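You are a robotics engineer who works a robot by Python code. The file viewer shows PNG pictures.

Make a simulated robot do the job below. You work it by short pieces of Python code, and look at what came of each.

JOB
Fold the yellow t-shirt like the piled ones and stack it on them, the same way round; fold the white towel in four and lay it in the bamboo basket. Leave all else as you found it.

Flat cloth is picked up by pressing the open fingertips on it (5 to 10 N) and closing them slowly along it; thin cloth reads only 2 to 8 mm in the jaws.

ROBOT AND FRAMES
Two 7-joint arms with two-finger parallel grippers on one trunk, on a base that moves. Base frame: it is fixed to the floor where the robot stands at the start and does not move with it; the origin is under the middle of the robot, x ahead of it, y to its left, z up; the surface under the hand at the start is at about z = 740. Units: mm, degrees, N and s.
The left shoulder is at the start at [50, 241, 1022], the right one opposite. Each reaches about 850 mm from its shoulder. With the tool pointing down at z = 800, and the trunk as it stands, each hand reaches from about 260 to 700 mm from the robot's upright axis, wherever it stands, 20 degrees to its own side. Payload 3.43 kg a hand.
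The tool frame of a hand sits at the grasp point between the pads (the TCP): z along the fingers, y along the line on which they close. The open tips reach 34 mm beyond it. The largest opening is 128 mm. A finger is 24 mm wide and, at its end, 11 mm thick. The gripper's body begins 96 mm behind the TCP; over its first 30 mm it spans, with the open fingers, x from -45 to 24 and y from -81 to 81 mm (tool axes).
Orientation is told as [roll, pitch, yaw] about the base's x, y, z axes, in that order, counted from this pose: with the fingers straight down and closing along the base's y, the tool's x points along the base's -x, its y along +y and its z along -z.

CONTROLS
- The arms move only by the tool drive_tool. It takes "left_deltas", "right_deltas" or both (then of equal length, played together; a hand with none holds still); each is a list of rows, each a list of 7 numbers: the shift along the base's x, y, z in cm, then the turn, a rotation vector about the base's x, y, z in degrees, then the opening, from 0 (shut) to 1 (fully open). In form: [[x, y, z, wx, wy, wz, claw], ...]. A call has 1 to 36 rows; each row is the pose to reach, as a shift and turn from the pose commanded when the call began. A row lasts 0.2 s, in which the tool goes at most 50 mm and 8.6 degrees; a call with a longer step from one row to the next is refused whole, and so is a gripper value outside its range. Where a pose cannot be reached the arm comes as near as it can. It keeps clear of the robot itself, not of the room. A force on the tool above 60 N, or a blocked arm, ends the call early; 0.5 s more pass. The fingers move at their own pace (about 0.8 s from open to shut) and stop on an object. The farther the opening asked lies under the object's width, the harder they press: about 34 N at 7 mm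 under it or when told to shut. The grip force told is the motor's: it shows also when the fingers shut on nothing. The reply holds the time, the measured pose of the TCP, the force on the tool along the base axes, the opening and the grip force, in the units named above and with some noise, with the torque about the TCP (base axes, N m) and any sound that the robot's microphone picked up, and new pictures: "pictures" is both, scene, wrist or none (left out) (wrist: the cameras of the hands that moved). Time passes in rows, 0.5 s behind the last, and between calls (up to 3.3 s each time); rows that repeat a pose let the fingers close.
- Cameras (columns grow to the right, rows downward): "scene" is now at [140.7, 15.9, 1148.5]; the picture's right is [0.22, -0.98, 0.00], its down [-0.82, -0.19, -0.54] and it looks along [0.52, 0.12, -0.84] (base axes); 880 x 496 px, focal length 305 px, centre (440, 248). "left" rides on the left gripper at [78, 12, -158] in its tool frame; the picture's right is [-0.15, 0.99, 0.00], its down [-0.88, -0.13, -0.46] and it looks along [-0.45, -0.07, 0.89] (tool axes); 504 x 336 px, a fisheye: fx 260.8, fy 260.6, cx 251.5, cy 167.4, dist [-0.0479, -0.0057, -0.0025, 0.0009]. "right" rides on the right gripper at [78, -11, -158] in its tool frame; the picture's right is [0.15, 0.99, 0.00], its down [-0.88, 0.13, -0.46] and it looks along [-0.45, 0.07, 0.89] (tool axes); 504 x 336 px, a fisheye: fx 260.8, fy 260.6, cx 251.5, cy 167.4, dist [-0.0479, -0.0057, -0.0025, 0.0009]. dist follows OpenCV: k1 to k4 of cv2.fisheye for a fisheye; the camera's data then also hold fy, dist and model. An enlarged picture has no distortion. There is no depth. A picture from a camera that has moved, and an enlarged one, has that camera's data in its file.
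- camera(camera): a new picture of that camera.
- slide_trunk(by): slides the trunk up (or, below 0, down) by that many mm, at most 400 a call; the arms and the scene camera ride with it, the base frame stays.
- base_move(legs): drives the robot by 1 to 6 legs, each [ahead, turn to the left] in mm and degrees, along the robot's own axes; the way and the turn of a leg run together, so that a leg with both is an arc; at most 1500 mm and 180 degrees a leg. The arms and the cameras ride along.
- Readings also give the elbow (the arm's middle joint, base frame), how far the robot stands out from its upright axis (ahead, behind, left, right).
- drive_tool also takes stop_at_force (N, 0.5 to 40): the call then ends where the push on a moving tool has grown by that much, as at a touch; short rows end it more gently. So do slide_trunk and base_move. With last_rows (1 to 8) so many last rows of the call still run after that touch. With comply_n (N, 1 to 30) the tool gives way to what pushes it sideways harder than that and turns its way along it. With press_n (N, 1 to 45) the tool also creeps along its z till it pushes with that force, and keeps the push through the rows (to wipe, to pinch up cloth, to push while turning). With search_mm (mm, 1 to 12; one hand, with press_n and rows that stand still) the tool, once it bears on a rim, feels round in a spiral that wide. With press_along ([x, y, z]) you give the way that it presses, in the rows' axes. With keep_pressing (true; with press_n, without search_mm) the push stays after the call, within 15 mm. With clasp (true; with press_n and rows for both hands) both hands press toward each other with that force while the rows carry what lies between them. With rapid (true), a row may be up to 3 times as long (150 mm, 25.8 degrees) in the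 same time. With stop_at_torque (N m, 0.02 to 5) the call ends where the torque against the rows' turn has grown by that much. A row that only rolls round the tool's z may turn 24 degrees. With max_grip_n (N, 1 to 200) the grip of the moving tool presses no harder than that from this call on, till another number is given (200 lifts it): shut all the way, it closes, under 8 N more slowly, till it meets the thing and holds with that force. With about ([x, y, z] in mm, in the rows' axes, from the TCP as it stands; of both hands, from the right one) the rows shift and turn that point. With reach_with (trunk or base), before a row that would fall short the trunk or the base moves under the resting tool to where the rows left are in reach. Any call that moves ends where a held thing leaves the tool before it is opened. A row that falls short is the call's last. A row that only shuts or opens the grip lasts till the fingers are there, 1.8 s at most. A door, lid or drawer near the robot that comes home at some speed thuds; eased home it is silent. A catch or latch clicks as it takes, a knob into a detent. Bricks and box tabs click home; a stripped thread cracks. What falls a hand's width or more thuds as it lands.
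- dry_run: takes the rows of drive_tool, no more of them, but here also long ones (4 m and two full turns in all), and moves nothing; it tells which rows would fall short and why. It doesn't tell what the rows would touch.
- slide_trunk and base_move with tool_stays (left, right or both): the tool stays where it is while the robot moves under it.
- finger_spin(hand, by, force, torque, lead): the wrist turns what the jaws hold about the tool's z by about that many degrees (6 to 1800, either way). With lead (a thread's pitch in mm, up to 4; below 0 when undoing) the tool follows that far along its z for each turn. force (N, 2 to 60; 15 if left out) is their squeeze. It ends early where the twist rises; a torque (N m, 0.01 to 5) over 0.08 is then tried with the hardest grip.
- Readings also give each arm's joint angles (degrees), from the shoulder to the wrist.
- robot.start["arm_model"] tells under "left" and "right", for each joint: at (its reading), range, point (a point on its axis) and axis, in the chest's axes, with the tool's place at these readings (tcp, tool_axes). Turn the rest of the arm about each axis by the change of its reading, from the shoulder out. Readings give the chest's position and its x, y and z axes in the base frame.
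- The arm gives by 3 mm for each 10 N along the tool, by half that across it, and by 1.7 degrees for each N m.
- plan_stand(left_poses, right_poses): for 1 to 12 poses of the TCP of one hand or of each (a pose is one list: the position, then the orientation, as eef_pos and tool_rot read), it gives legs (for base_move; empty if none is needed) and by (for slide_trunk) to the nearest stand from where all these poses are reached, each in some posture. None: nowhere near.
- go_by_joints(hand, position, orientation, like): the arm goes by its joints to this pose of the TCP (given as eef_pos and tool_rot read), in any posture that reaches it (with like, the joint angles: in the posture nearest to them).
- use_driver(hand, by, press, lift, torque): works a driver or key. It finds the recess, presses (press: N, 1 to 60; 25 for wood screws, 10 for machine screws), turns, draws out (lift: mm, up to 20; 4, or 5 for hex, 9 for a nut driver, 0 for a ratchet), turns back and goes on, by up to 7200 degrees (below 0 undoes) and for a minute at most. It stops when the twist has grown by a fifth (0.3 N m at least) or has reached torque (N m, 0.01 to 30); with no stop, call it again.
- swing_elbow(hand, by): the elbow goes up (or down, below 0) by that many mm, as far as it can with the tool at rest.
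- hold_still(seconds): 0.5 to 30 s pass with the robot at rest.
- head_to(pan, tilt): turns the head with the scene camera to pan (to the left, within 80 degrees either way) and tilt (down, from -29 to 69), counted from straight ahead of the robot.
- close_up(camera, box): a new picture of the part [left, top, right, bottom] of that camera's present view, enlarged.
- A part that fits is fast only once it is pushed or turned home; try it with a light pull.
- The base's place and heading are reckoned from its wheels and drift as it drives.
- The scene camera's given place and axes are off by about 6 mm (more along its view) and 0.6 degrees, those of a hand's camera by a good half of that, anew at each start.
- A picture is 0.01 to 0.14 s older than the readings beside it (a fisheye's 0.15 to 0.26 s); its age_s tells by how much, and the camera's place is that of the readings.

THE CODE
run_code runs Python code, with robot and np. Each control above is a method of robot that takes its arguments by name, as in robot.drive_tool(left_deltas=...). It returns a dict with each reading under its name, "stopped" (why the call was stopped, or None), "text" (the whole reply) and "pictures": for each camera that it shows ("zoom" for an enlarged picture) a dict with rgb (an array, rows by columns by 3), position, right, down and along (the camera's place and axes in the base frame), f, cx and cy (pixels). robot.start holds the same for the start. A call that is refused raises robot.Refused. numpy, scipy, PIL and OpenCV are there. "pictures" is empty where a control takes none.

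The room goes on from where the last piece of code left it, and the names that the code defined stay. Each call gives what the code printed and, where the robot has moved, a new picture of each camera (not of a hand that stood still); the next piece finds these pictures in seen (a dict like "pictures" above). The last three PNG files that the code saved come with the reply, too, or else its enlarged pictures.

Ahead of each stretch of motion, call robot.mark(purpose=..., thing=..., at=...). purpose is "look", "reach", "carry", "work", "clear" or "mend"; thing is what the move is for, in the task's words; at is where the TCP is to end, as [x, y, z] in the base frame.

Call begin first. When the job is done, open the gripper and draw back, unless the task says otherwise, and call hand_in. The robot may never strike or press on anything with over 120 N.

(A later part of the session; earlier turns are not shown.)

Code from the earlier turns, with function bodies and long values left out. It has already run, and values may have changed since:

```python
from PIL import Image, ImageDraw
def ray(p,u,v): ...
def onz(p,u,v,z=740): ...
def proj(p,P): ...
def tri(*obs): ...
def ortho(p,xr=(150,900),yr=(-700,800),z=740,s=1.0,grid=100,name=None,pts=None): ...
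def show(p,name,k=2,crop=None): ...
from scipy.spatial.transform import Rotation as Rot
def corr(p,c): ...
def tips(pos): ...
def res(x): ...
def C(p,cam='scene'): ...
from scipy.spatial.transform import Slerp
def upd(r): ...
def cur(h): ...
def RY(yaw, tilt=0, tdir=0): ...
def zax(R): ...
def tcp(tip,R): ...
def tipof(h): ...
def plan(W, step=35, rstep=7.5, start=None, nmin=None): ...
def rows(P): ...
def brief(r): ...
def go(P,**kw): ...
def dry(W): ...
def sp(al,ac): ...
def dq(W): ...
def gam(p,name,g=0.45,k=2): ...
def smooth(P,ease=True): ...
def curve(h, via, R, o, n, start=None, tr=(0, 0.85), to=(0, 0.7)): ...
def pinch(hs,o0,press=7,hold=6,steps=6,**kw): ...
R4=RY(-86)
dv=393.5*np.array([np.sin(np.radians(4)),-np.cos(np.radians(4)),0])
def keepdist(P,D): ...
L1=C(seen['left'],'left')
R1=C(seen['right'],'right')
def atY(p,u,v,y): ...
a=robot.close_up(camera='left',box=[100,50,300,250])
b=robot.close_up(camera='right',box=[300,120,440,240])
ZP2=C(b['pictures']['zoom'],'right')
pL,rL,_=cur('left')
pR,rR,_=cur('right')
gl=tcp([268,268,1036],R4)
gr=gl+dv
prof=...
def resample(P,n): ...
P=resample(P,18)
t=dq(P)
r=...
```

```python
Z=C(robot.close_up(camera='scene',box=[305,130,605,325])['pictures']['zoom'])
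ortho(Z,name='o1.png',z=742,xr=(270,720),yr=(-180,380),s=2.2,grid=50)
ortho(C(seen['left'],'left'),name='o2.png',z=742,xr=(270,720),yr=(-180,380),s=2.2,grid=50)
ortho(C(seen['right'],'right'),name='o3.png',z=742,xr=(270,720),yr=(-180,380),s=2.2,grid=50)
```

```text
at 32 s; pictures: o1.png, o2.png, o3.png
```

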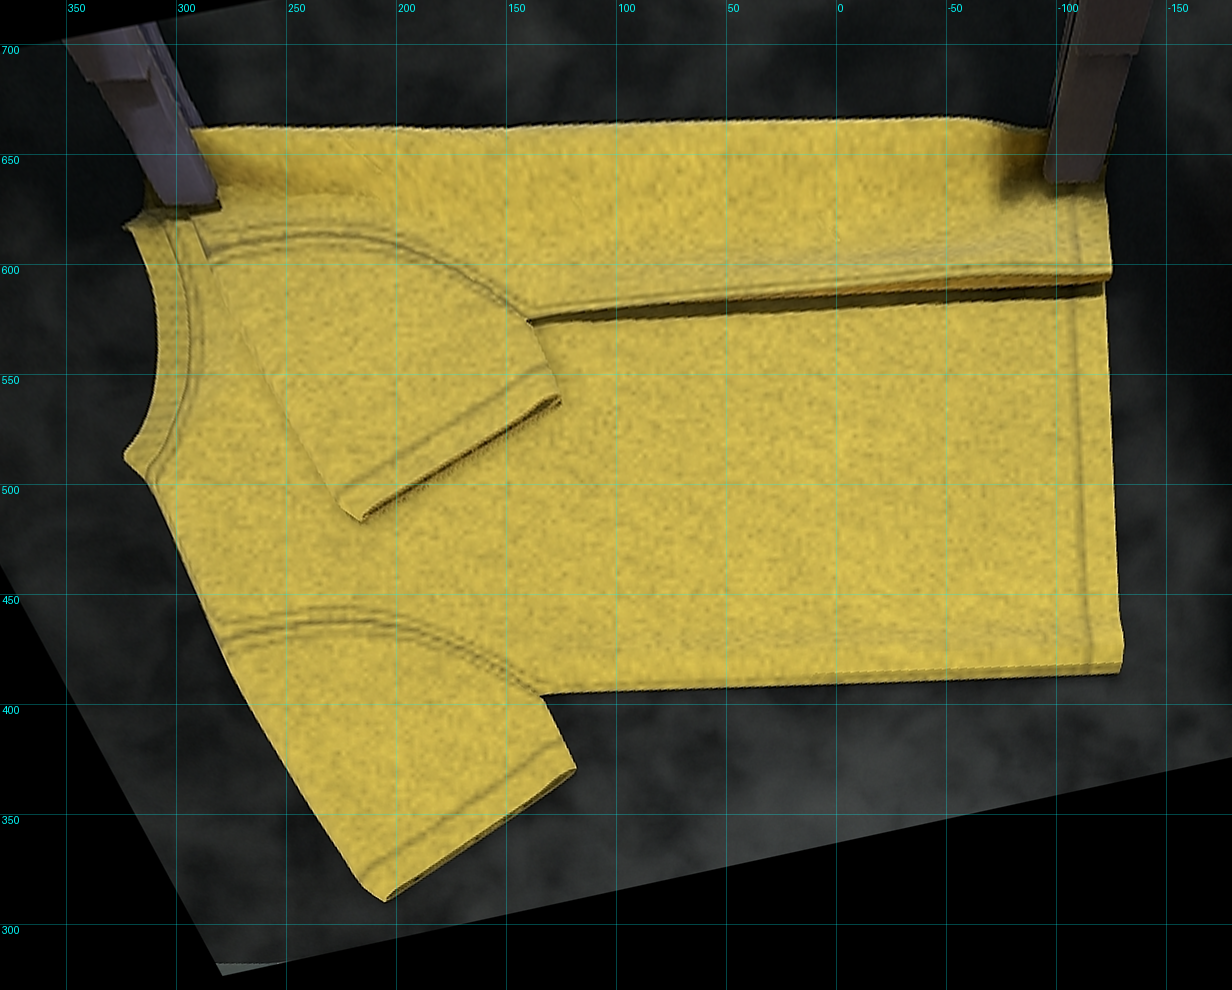

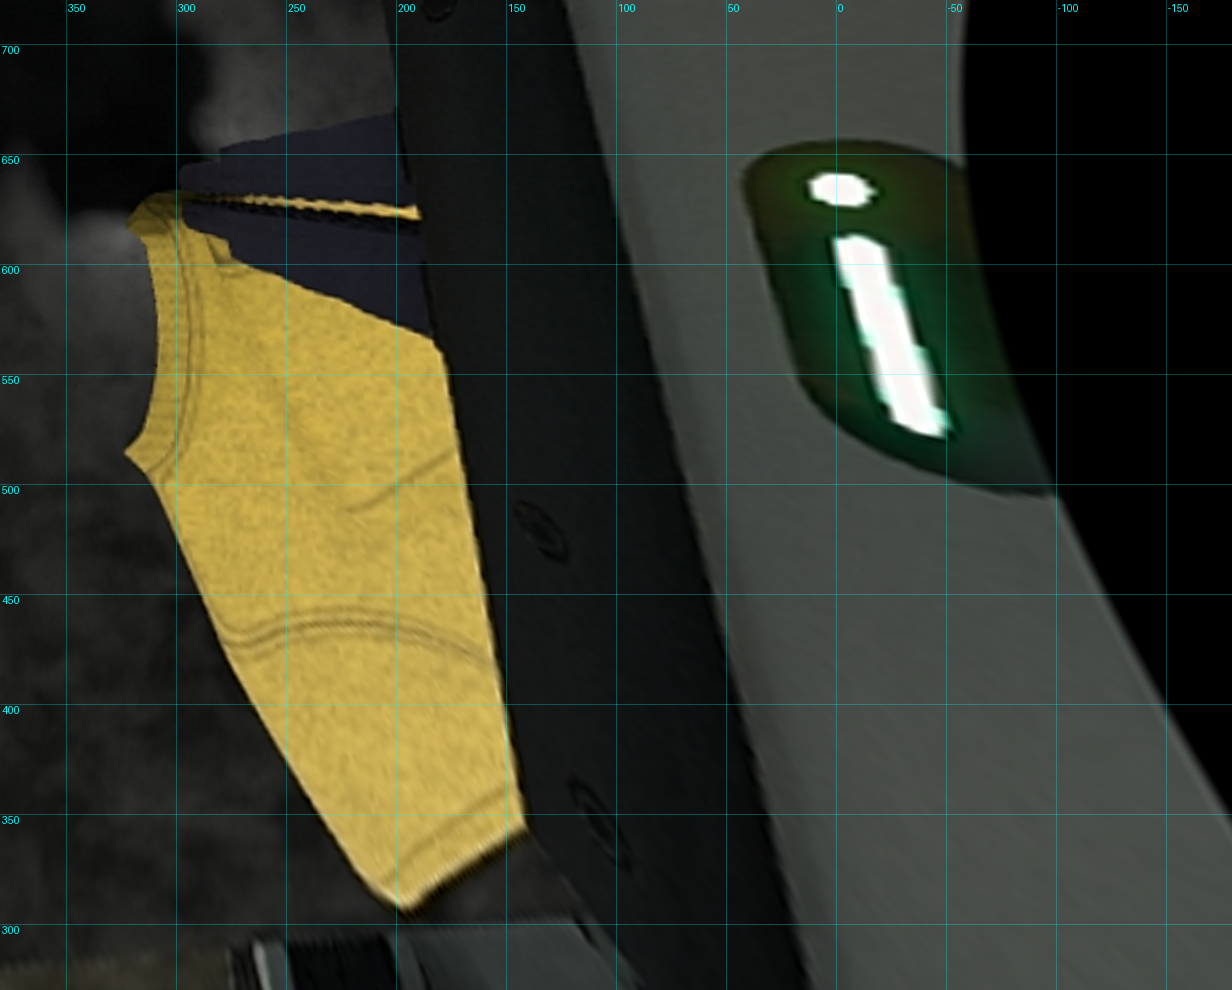

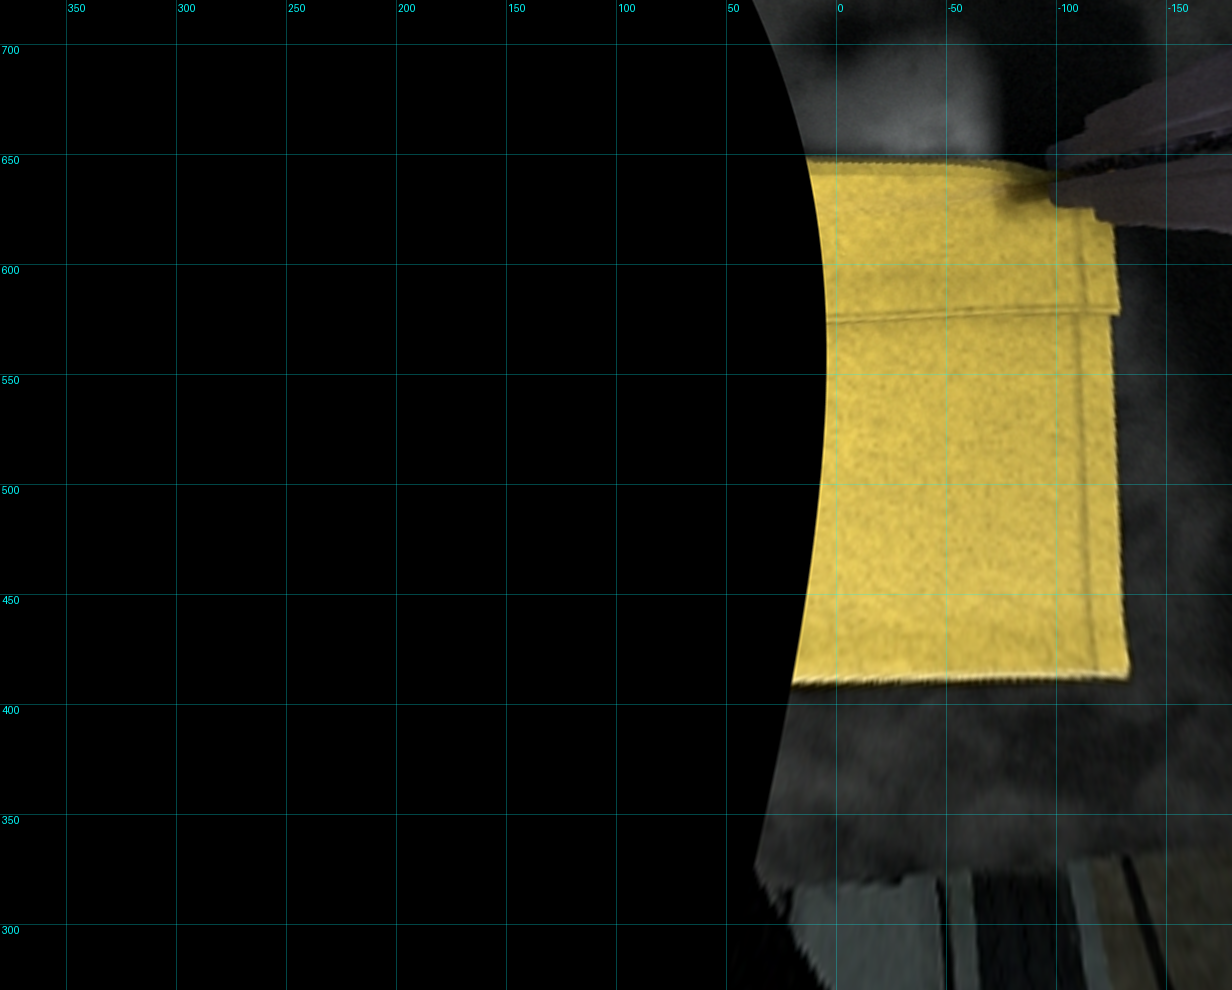

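```python
pL,rL,_=cur('left');pR,rR,_=cur('right')
R2=RY(-88.4)
robot.mark(purpose='clear',thing='yellow t-shirt',at=[float(pL[0]+4),float(pL[1]),float(pL[2]+30)])
P={h:[(p+[1,0,1],r_,0.15),(p+[3,0,3],r_,0.3),(p+[4,0,5],r_,0.3),(p+[4,0,14],r_,0.3)] for h,p,r_ in(('left',pL,rL),('right',pR,rR))}
gl=tcp([346,200,748],R2);gr=tcp([436,-112,748],R2)
P['left']+=curve('left',[pL+[0,0,90],gl+[0,0,100],gl],R2,0.28,13,start=P['left'][-1])
P['right']+=curve('right',[pR+[0,0,90],gr+[0,0,100],gr],R2,0.25,13,start=P['right'][-1])
t=dq(P);print(t)
if t.startswith('every'):
    r=go({h:P[h][:4] for h in P})
    robot.mark(purpose='reach',thing='yellow t-shirt',at=[float(x) for x in gl])
    r=go({h:P[h][4:] for h in P})
    Z=C(robot.close_up(camera='scene',box=[305,130,605,325])['pictures']['zoom'])
    ortho(Z,name='o1.png',z=742,xr=(270,720),yr=(-180,380),s=2.2,grid=50)
```

```text
every row is in reach
stopped: None t 33.5
left [642.2, 288.5, 795.3] [-10.2, 0.4, -88.4] F [-0.9, 0.6, 0.8] open 38.8 grip 0.2 elbow [392.0, 351.0, 1066.0] q [100.5, 23.9, -118.1, 43.9, 116.7, -90.9, -72.9]
right [651.8, -105.2, 795.8] [-10.0, 0.0, -88.4] F [1.0, 0.8, -0.3] open 38.4 grip 0.0 elbow [414.0, -217.1, 1039.0] q [94.2, -0.9, -106.2, 25.8, -69.4, 95.9, -65.8]
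left joints allow a turn about the tool's z of: [100.0, -250.0] | right joints allow a turn about the tool's z of: [240.0, -100.0] | robot x, y, heading: [55.5, 0.5, 0.0] | chest position: [55.0, 0.1, 1022.5] | stops so far: 1
stopped: None t 36.6
left [345.5, 199.4, 782.5] [0.3, 0.1, -88.6] F [-2.2, 2.5, 1.5] open 35.7 grip 0.1 elbow [284.0, 474.0, 1123.0] q [122.8, 51.6, -126.0, 140.7, 95.6, -69.2, -6.8]
right [436.3, -112.5, 782.2] [-0.1, 0.4, -88.4] F [0.8, 0.2, 1.8] open 32.3 grip 0.0 elbow [364.0, -394.0, 1100.0] q [108.2, 33.0, -111.2, 116.4, -80.6, 73.3, -12.3]
left joints allow a turn about the tool's z of: [160.0, -180.0] | right joints allow a turn about the tool's z of: [200.0, -160.0] | robot x, y, heading: [55.5, 0.5, 0.0] | chest position: [54.9, -0.0, 1021.9] | stops so far: 1
at 37 s; pictures: scene, right, left, o1.png
```

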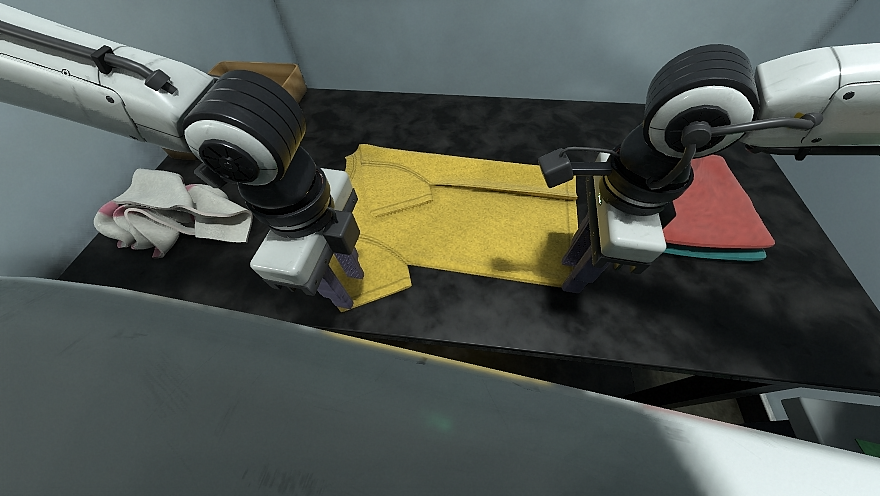

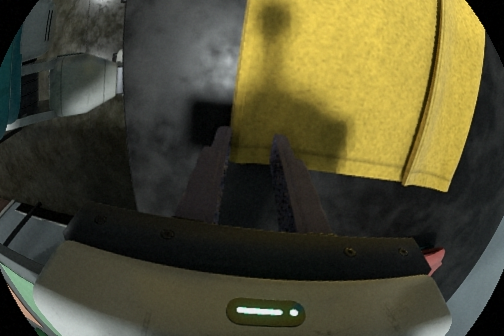

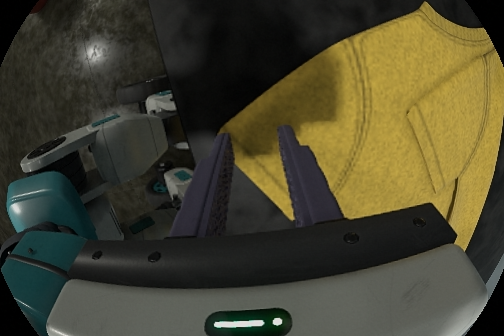

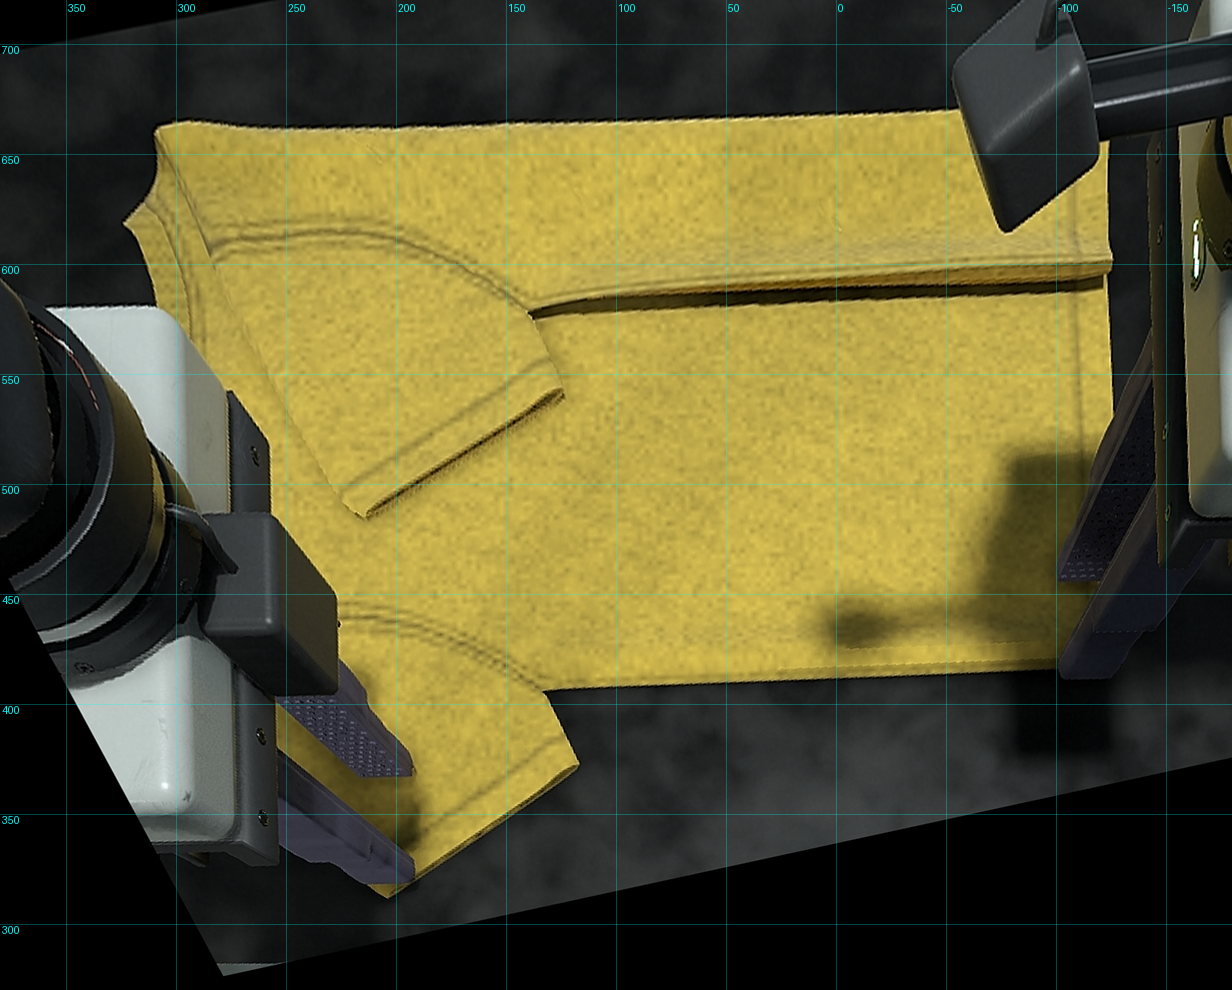

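```python
ZRr=C(robot.close_up(camera='right',box=[200,60,480,230])['pictures']['zoom'],'right')
ortho(ZRr,name='o1.png',z=742,xr=(380,720),yr=(-180,50),s=3,grid=20)
ortho(C(seen['left'],'left'),name='o2.png',z=742,xr=(270,720),yr=(100,380),s=2.2,grid=50)
Zq=robot.close_up(camera='scene',box=[480,150,620,310])['pictures']['zoom']
Image.fromarray(Zq['rgb']).save('a.png')
```

```text
at 37 s; pictures: o1.png, o2.png, a.png
```

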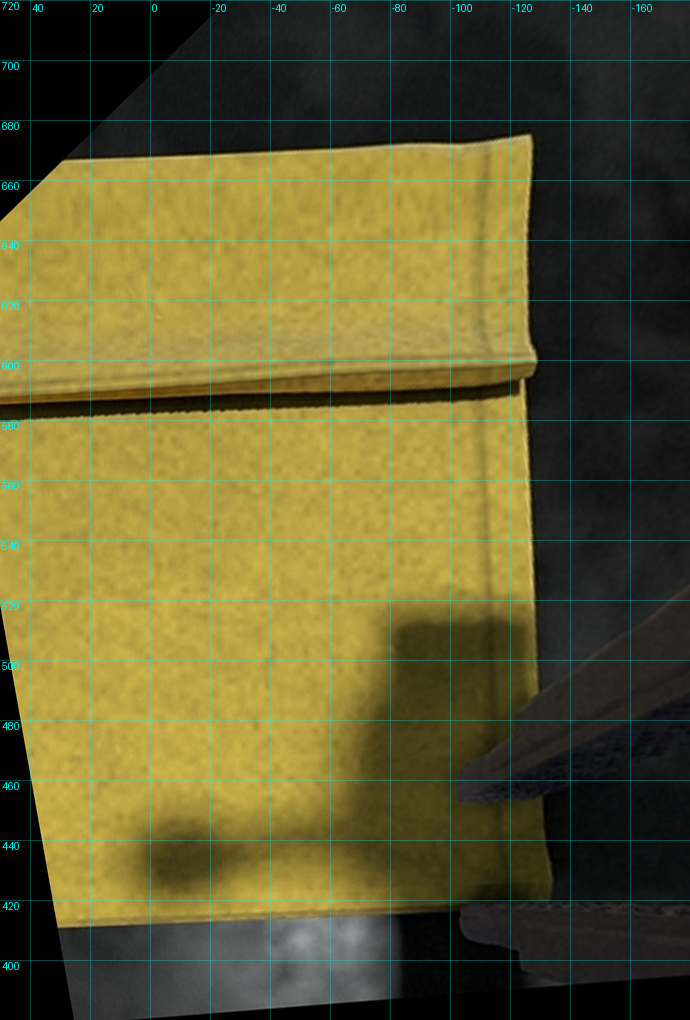

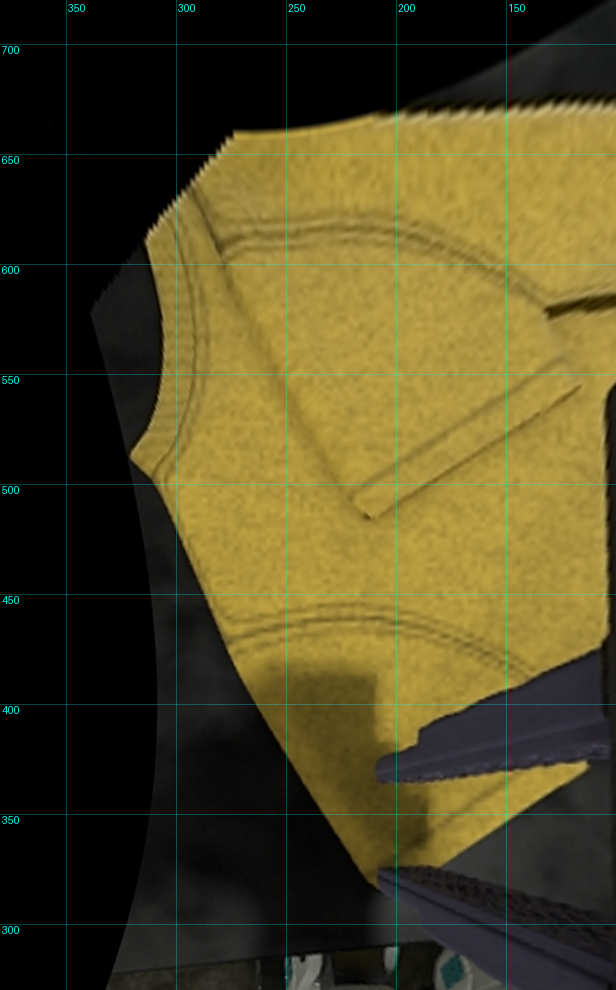

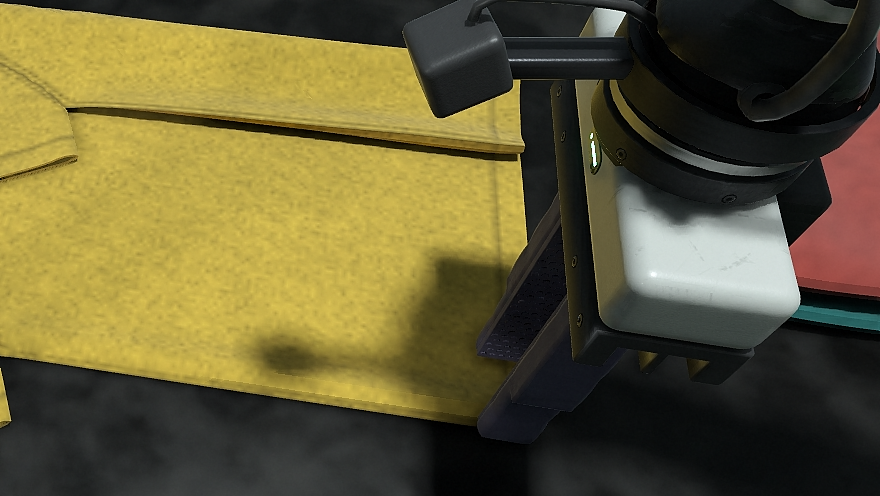

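```python
def pinch2(spec,press=7,hold=6,steps=5,**kw):
    # spec: hand -> (opening, shift in mm made during the first rows)
    a={}
    for h,(o0,sh) in spec.items():
        os_=[o0]*hold+list(np.linspace(o0,0.11,steps+1)[1:])+[0,0]
        a[h+'_deltas']=[[sh[0]/10,sh[1]/10,sh[2]/10,0,0,0,float(o)] for o in os_]
    r=upd(robot.drive_tool(**a,press_n=press,**kw));brief(r);return r
robot.mark(purpose='reach',thing='yellow t-shirt',at=[349.,200.,776.])
r=pinch2({'left':(0.28,(3,0,0)),'right':(0.25,(5,0,0))})
Z=C(robot.close_up(camera='scene',box=[305,130,605,325])['pictures']['zoom'])
ortho(Z,name='o1.png',z=742,xr=(270,720),yr=(-180,380),s=2.2,grid=50)
```

```text
stopped: None t 44.9
left [348.1, 199.2, 776.6] [0.4, -0.2, -88.7] F [-1.6, 0.4, 6.8] open 2.1 grip 34.3 elbow [286.0, 474.0, 1119.0] q [121.6, 51.6, -126.4, 140.2, 94.2, -68.6, -7.1]
right [441.7, -111.6, 776.2] [0.3, 0.1, -88.3] F [1.5, -0.4, 7.2] open 4.2 grip 6.4 elbow [367.0, -391.0, 1096.0] q [107.4, 32.3, -111.5, 115.3, -81.7, 73.0, -12.6]
left joints allow a turn about the tool's z of: [160.0, -180.0] | right joints allow a turn about the tool's z of: [200.0, -160.0] | robot x, y, heading: [55.5, 0.5, 0.0] | chest position: [54.5, -0.0, 1021.9] | stops so far: 1
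at 45 s; pictures: scene, right, left, o1.png
```

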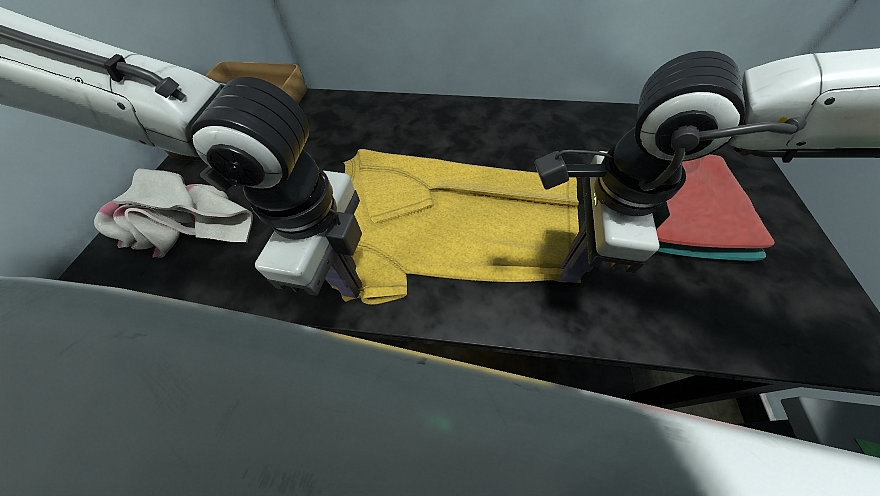

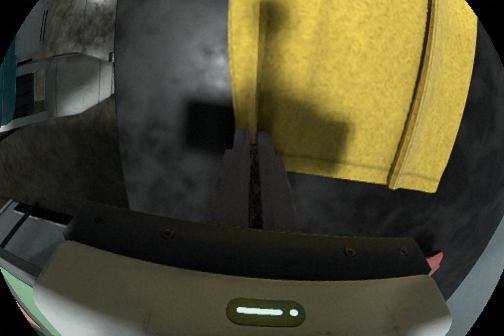

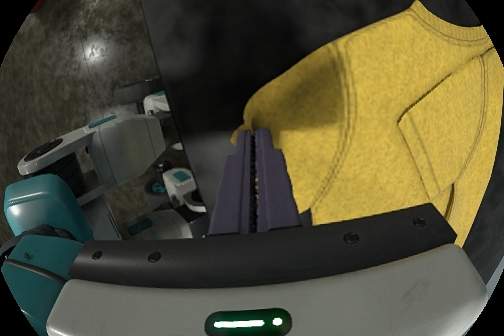

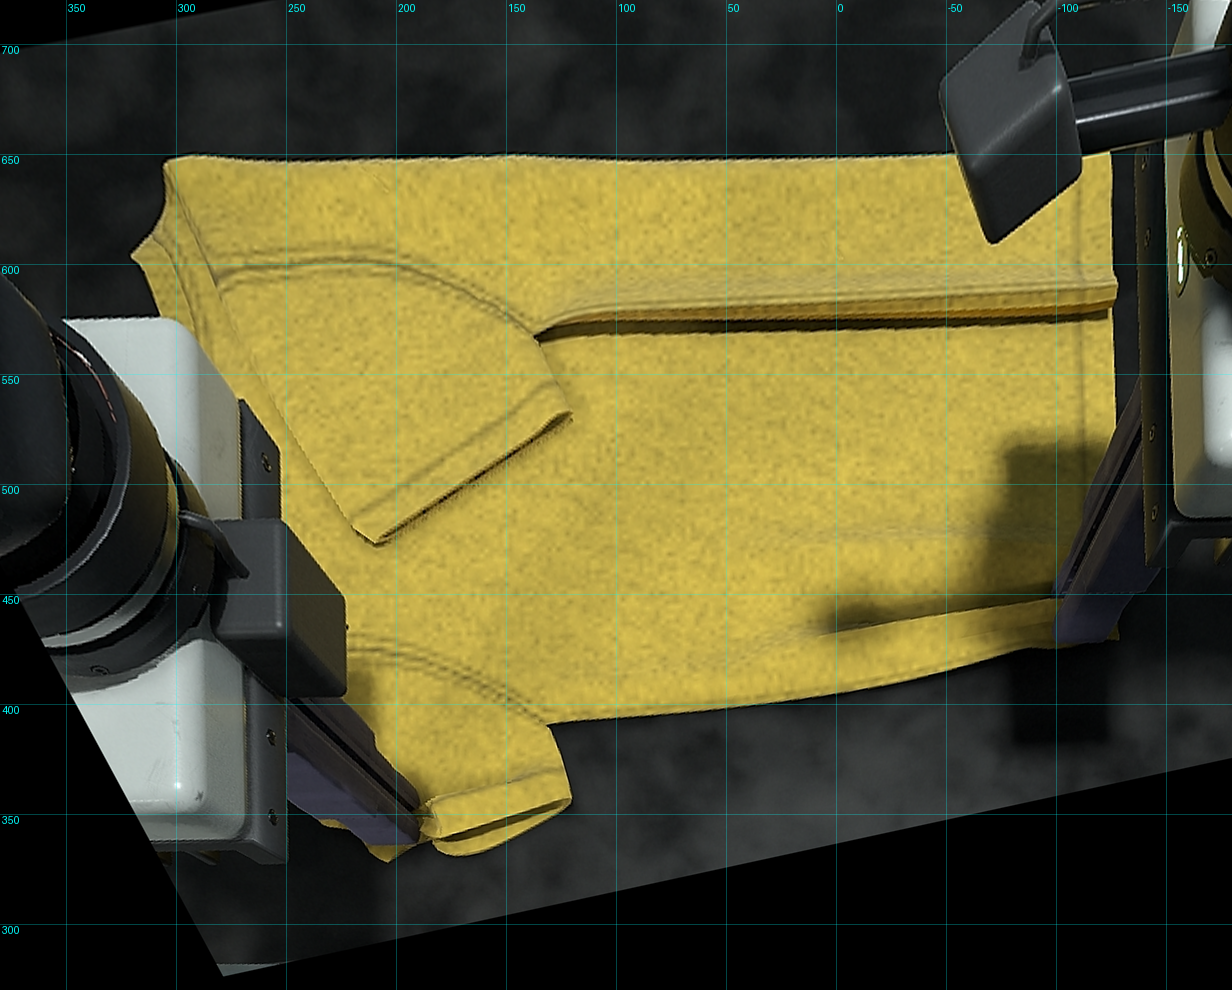

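```python
tl=tipof('left');tr_=tipof('right')
P={'left':[],'right':[]};n=15
for k in range(1,n+1):
    t=k/n;e=0.6*t+0.4*(3*t*t-2*t**3);a=np.pi*e
    for h,t0,x1,z1,H,tilt in(('left',tl,566,762,88,24),('right',tr_,491,757,17,38)):
        x=t0[0]+(x1-t0[0])*(1-np.cos(a))/2;z=t0[2]+(z1-t0[2])*e+H*np.sin(a)
        y=t0[1]+(3*e if h=='left' else 0)
        R=RY(-88.5,tilt*np.clip((e-0.15)/0.85,0,1),180)
        P[h].append((tcp([x,y,z],R),R,0))
t=dq(P);print(t)
if t.startswith('every'):
    robot.mark(purpose='work',thing='yellow t-shirt',at=[float(x) for x in P['left'][-1][0]])
    r=go(P)
    Z=C(robot.close_up(camera='scene',box=[305,130,605,325])['pictures']['zoom'])
    ortho(Z,name='o1.png',z=748,xr=(370,720),yr=(-180,380),s=2.2,grid=50)
```

```text
every row is in reach
stopped: None t 48.3
left [580.3, 202.4, 790.8] [-24.0, 0.8, -88.4] F [-1.8, 1.2, 0.3] open 2.1 grip 34.1 elbow [404.0, 316.0, 1062.0] q [99.4, 17.2, -118.1, 48.3, 124.4, -99.5, -62.3]
right [510.9, -111.7, 781.8] [-38.1, 0.9, -89.0] F [0.8, 0.9, 0.8] open 3.8 grip 5.7 elbow [413.0, -279.0, 1026.0] q [91.8, 10.6, -107.5, 50.5, -53.7, 108.0, -51.7]
left joints allow a turn about the tool's z of: [110.0, -240.0] | right joints allow a turn about the tool's z of: [230.0, -120.0] | robot x, y, heading: [55.5, 0.5, 0.0] | chest position: [55.0, 0.1, 1021.8] | stops so far: 1
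at 48 s; pictures: scene, right, left, o1.png
```

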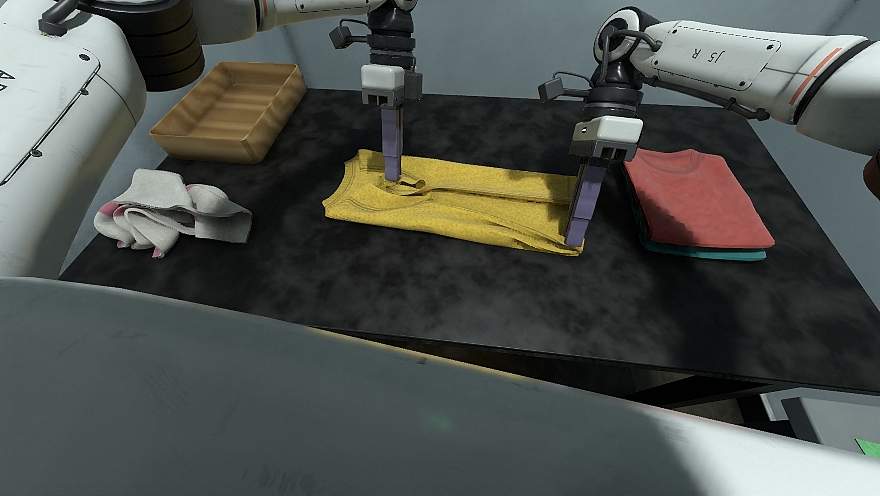

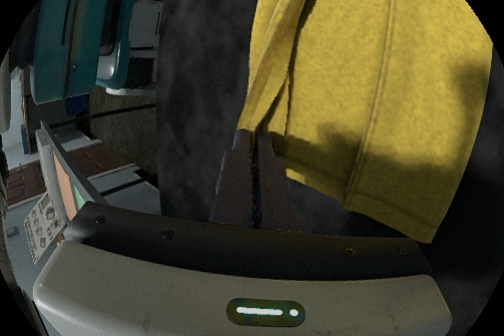

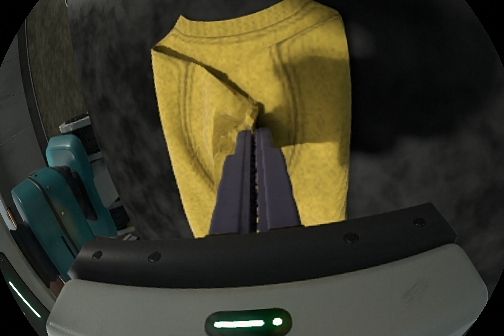

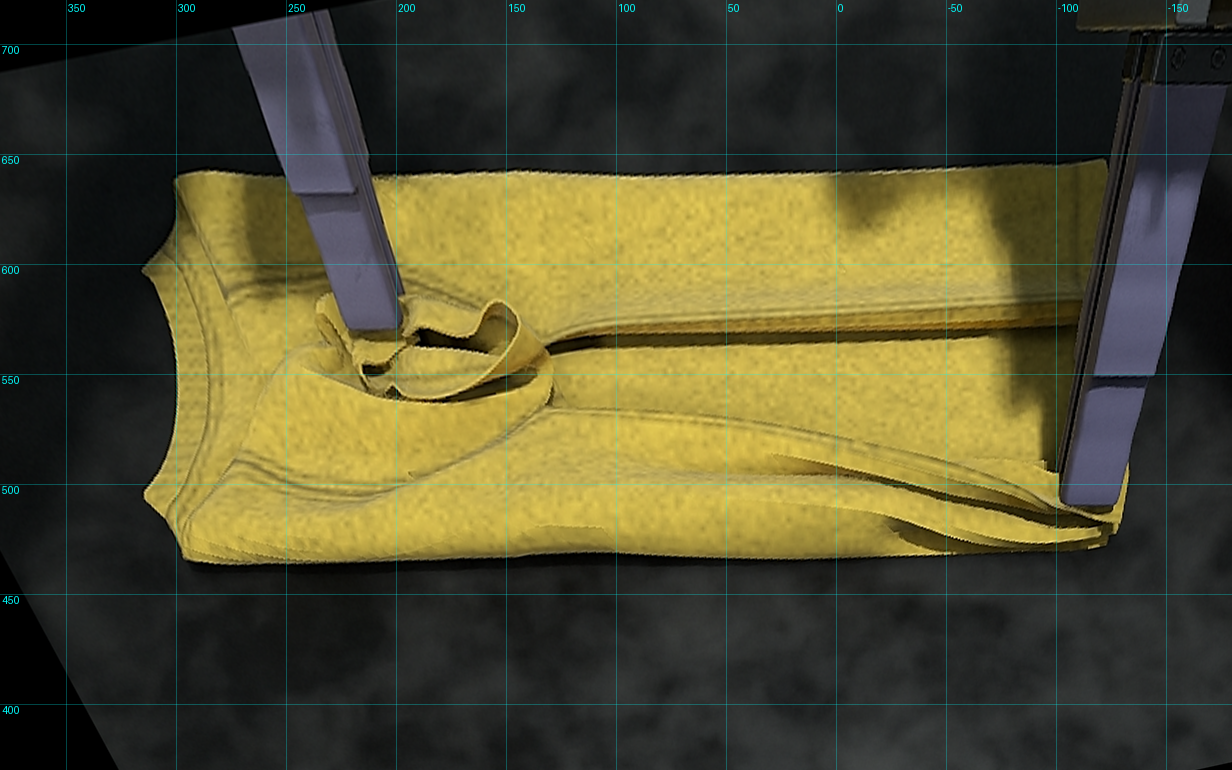

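```python
pL,rL,_=cur('left');pR,rR,_=cur('right')
P={'left':[(pL+[1,0,1],rL,0.15),(pL+[3,0,3],rL,0.26),(pL+[8,0,4],rL,0.26),(pL+[18,0,6],rL,0.26),(pL+[28,0,14],rL,0.26),(pL+[32,8,34],RY(-88.5,18,180),0.28),(pL+[28,20,58],RY(-88.5,11,180),0.3)],
   'right':[(pR+[1,0,1],rR,0.12),(pR+[3,0,2],rR,0.18),(pR+[10,0,2],rR,0.18),(pR+[22,0,2],rR,0.18),(pR+[34,0,8],rR,0.18),(pR+[38,0,30],RY(-88.5,31,180),0.24),(pR+[32,0,58],RY(-88.5,24,180),0.3)]}
t=dq(P);print(t)
if t.startswith('every'):
    robot.mark(purpose='clear',thing='yellow t-shirt',at=[float(x) for x in P['right'][-1][0]])
    r=go(P)
    Z=C(robot.close_up(camera='scene',box=[305,130,605,300])['pictures']['zoom'])
    ortho(Z,name='o1.png',z=748,xr=(400,720),yr=(-180,380),s=2.2,grid=50)
    Image.fromarray(Z['rgb']).save('a.png')
```

```text
every row is in reach
stopped: None t 50.6
left [608.4, 222.6, 848.1] [-11.1, 0.3, -88.7] F [-2.3, 0.7, 0.1] open 38.0 grip 0.0 elbow [383.0, 350.0, 1110.0] q [109.3, 23.7, -118.6, 58.6, 121.1, -92.3, -60.3]
right [544.0, -112.3, 839.4] [-24.2, 0.8, -88.7] F [1.6, 1.7, 0.7] open 38.8 grip 0.1 elbow [404.0, -297.0, 1084.0] q [102.8, 13.9, -109.2, 58.8, -54.7, 101.1, -49.2]
left joints allow a turn about the tool's z of: [110.0, -240.0] | right joints allow a turn about the tool's z of: [230.0, -130.0] | robot x, y, heading: [55.6, 0.5, 0.0] | chest position: [55.3, 0.0, 1023.2] | stops so far: 1
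at 51 s; pictures: scene, right, left, o1.png, a.png
```

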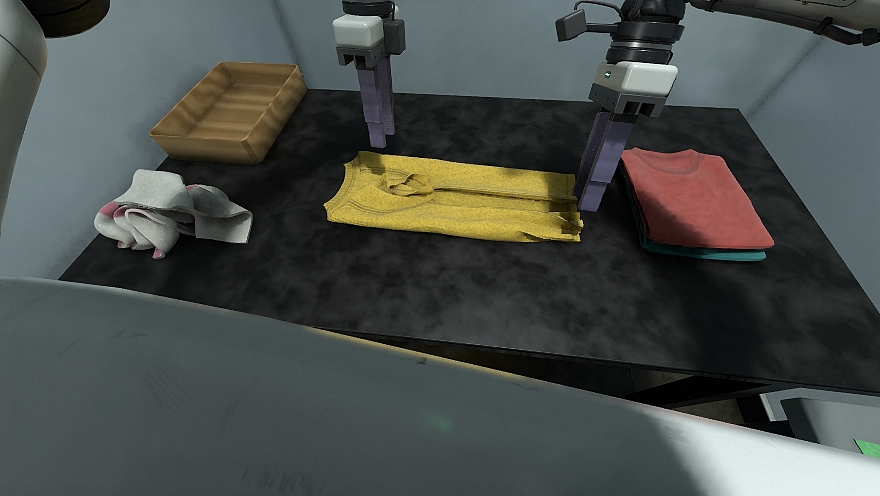

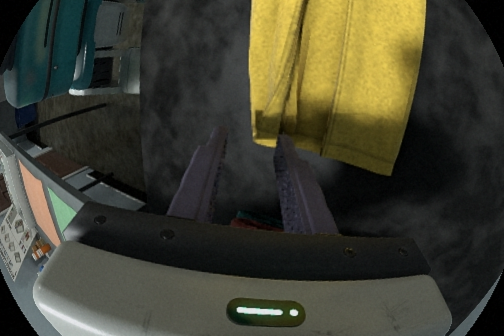

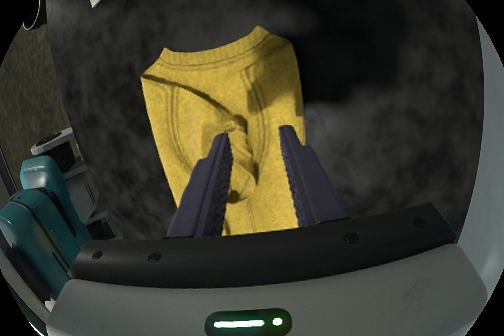

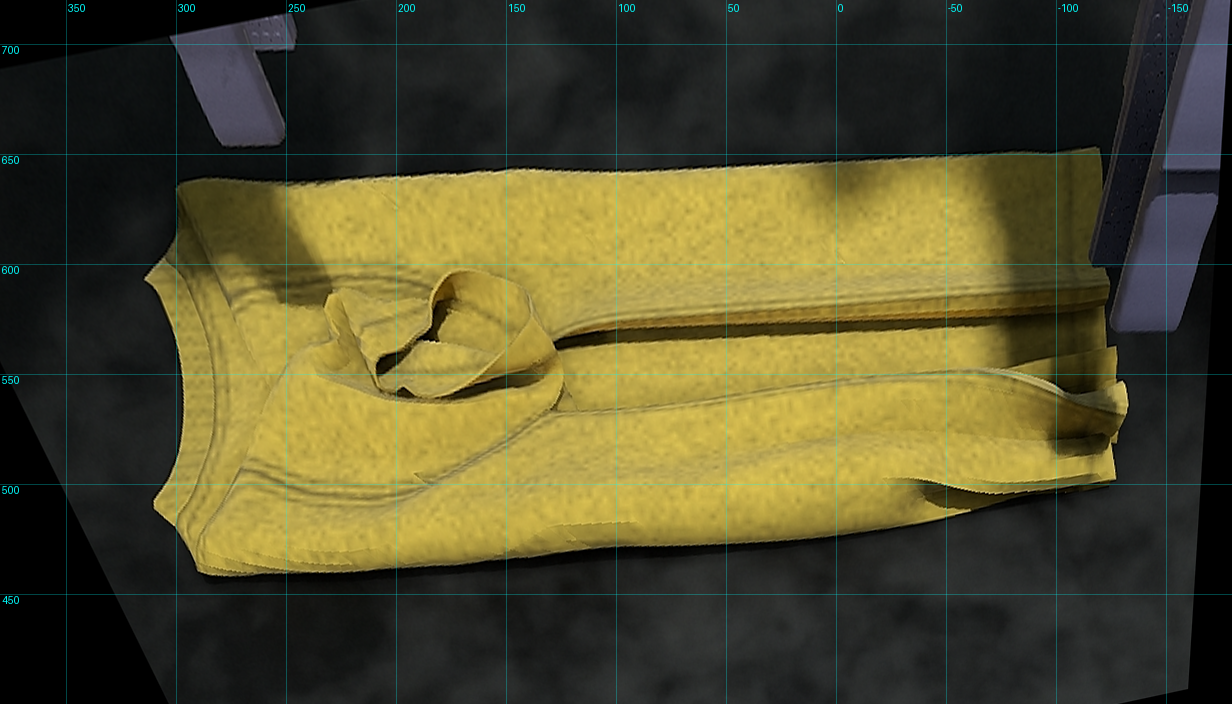

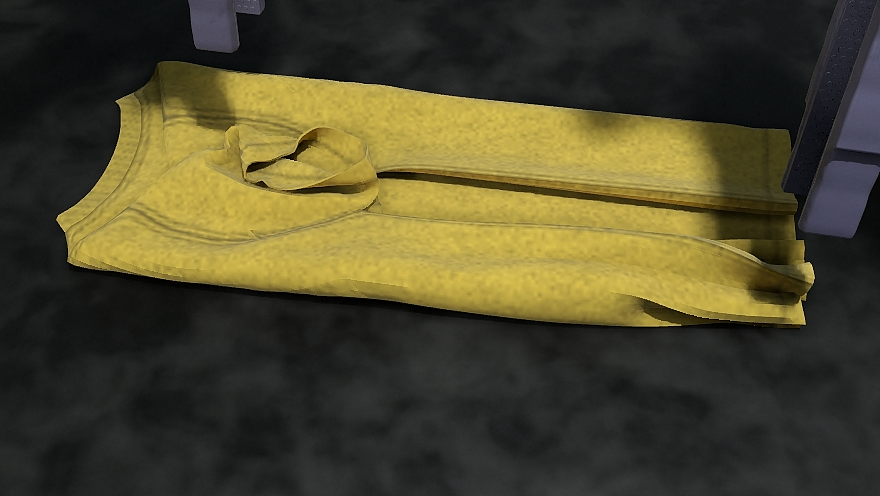

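```python
Za=C(robot.close_up(camera='scene',box=[490,165,600,255])['pictures']['zoom'])
Zb=C(robot.close_up(camera='scene',box=[350,150,460,225])['pictures']['zoom'])
Zc=C(robot.close_up(camera='right',box=[230,40,370,180])['pictures']['zoom'],'right')
Zd=C(robot.close_up(camera='left',box=[170,70,310,220])['pictures']['zoom'],'left')
Image.fromarray(Za['rgb']).save('a.png');Image.fromarray(Zb['rgb']).save('b.png')
Image.fromarray(np.hstack([Zc['rgb'],Zd['rgb']])).resize((1512,756),Image.BICUBIC).save('c.png')
```

```text
at 51 s; pictures: a.png, b.png, c.png
```

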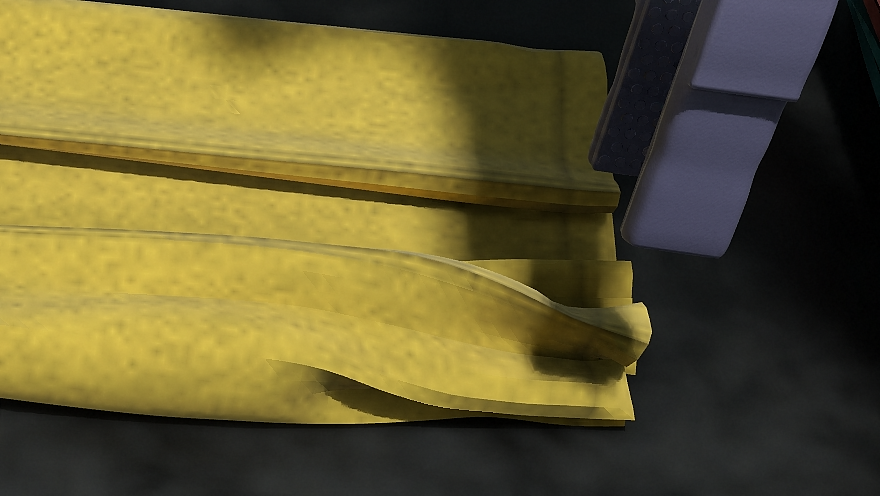

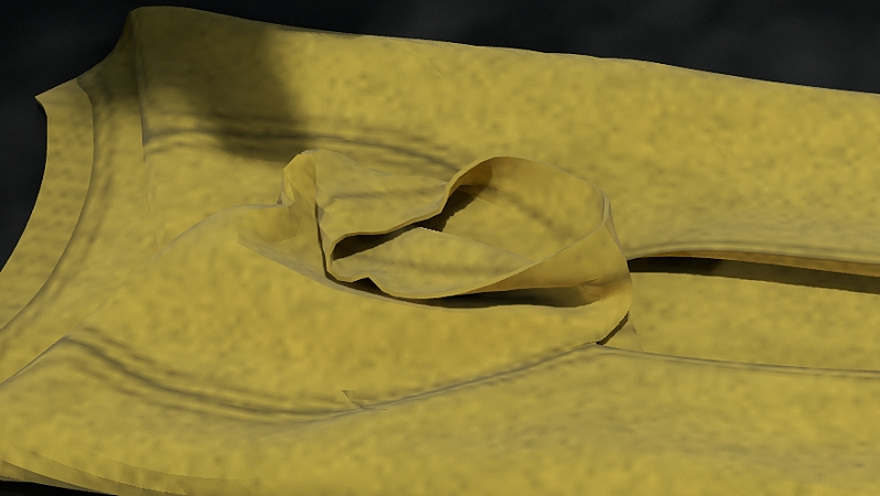

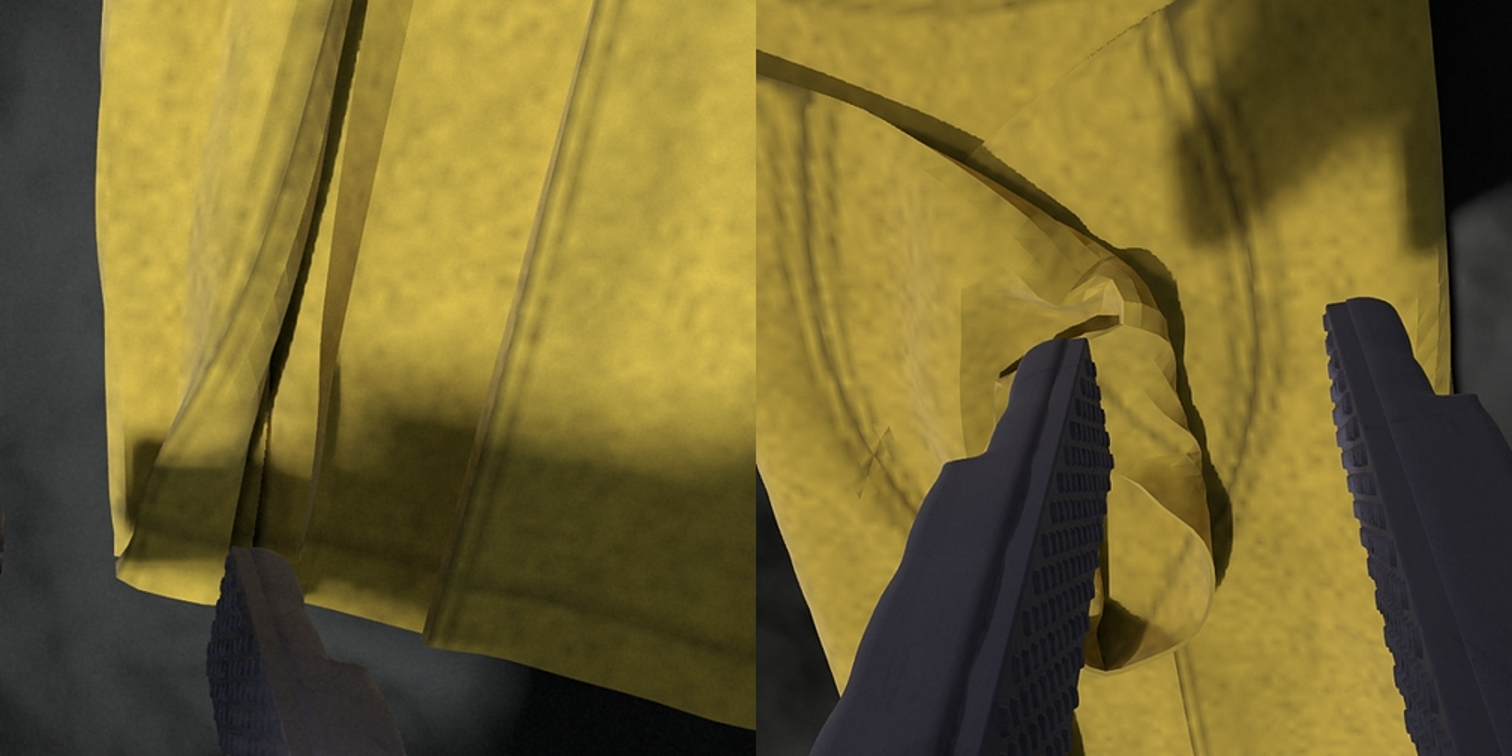

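```python
def d_(u,v): return (Zd,(u-756)/1.5,v/1.5)
def c_(u,v): return (Zc,u/1.5,v/1.5)
print('curl top',tri((Zb,305,152),d_(1100,283)))
print('lip far',tri((Zb,495,157),d_(1165,497)))
print('loop end',tri((Zb,606,197),d_(1185,645)))
print('near lip notch',tri((Zb,330,275),d_(1000,378)))
print('crease mark',tri((Zb,345,392),d_(885,430)))
print('seam/shoulder',tri((Zb,68,338),d_(805,85)))
print('seam1/shoulder',tri((Zb,143,150),d_(1165,15)))
print('hook',tri((Za,640,360),c_(118,577)))
print('pleat',tri((Za,632,262),c_(300,590)))
print('flap1',tri((Za,618,195),c_(428,645)))
print('flap2 edge',tri((Za,640,303),c_(232,600)))
ortho(Zc,name='o1.png',z=752,xr=(470,670),yr=(-160,40),s=4,grid=20)
ortho(Za,name='o2.png',z=752,xr=(470,670),yr=(-160,40),s=4,grid=20)
```

```text
curl top (array([570.1, 222.8, 763.7]), [2.6, 2.6])
lip far (array([577.4, 171. , 763.8]), [3.3, 3.3])
loop end (array([574. , 134.3, 762.7]), [1.9, 1.9])
near lip notch (array([537.6, 202.6, 755.1]), [1.4, 1.4])
crease mark (array([502.9, 188.2, 750.5]), [1.3, 1.3])
seam/shoulder (array([505.7, 268.5, 749.6]), [0.1, 0.1])
seam1/shoulder (array([584. , 275.8, 743.3]), [2.2, 2.2])
hook (array([ 514.1, -126.3,  761.6]), [2.1, 2.1])
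pleat (array([ 553.1, -122.1,  757.3]), [2.0, 2.0])
flap1 (array([ 581.8, -122.2,  755.9]), [1.1, 1.1])
flap2 edge (array([ 539.1, -126.9,  756.4]), [0.4, 0.4])
at 51 s; pictures: o1.png, o2.png
```

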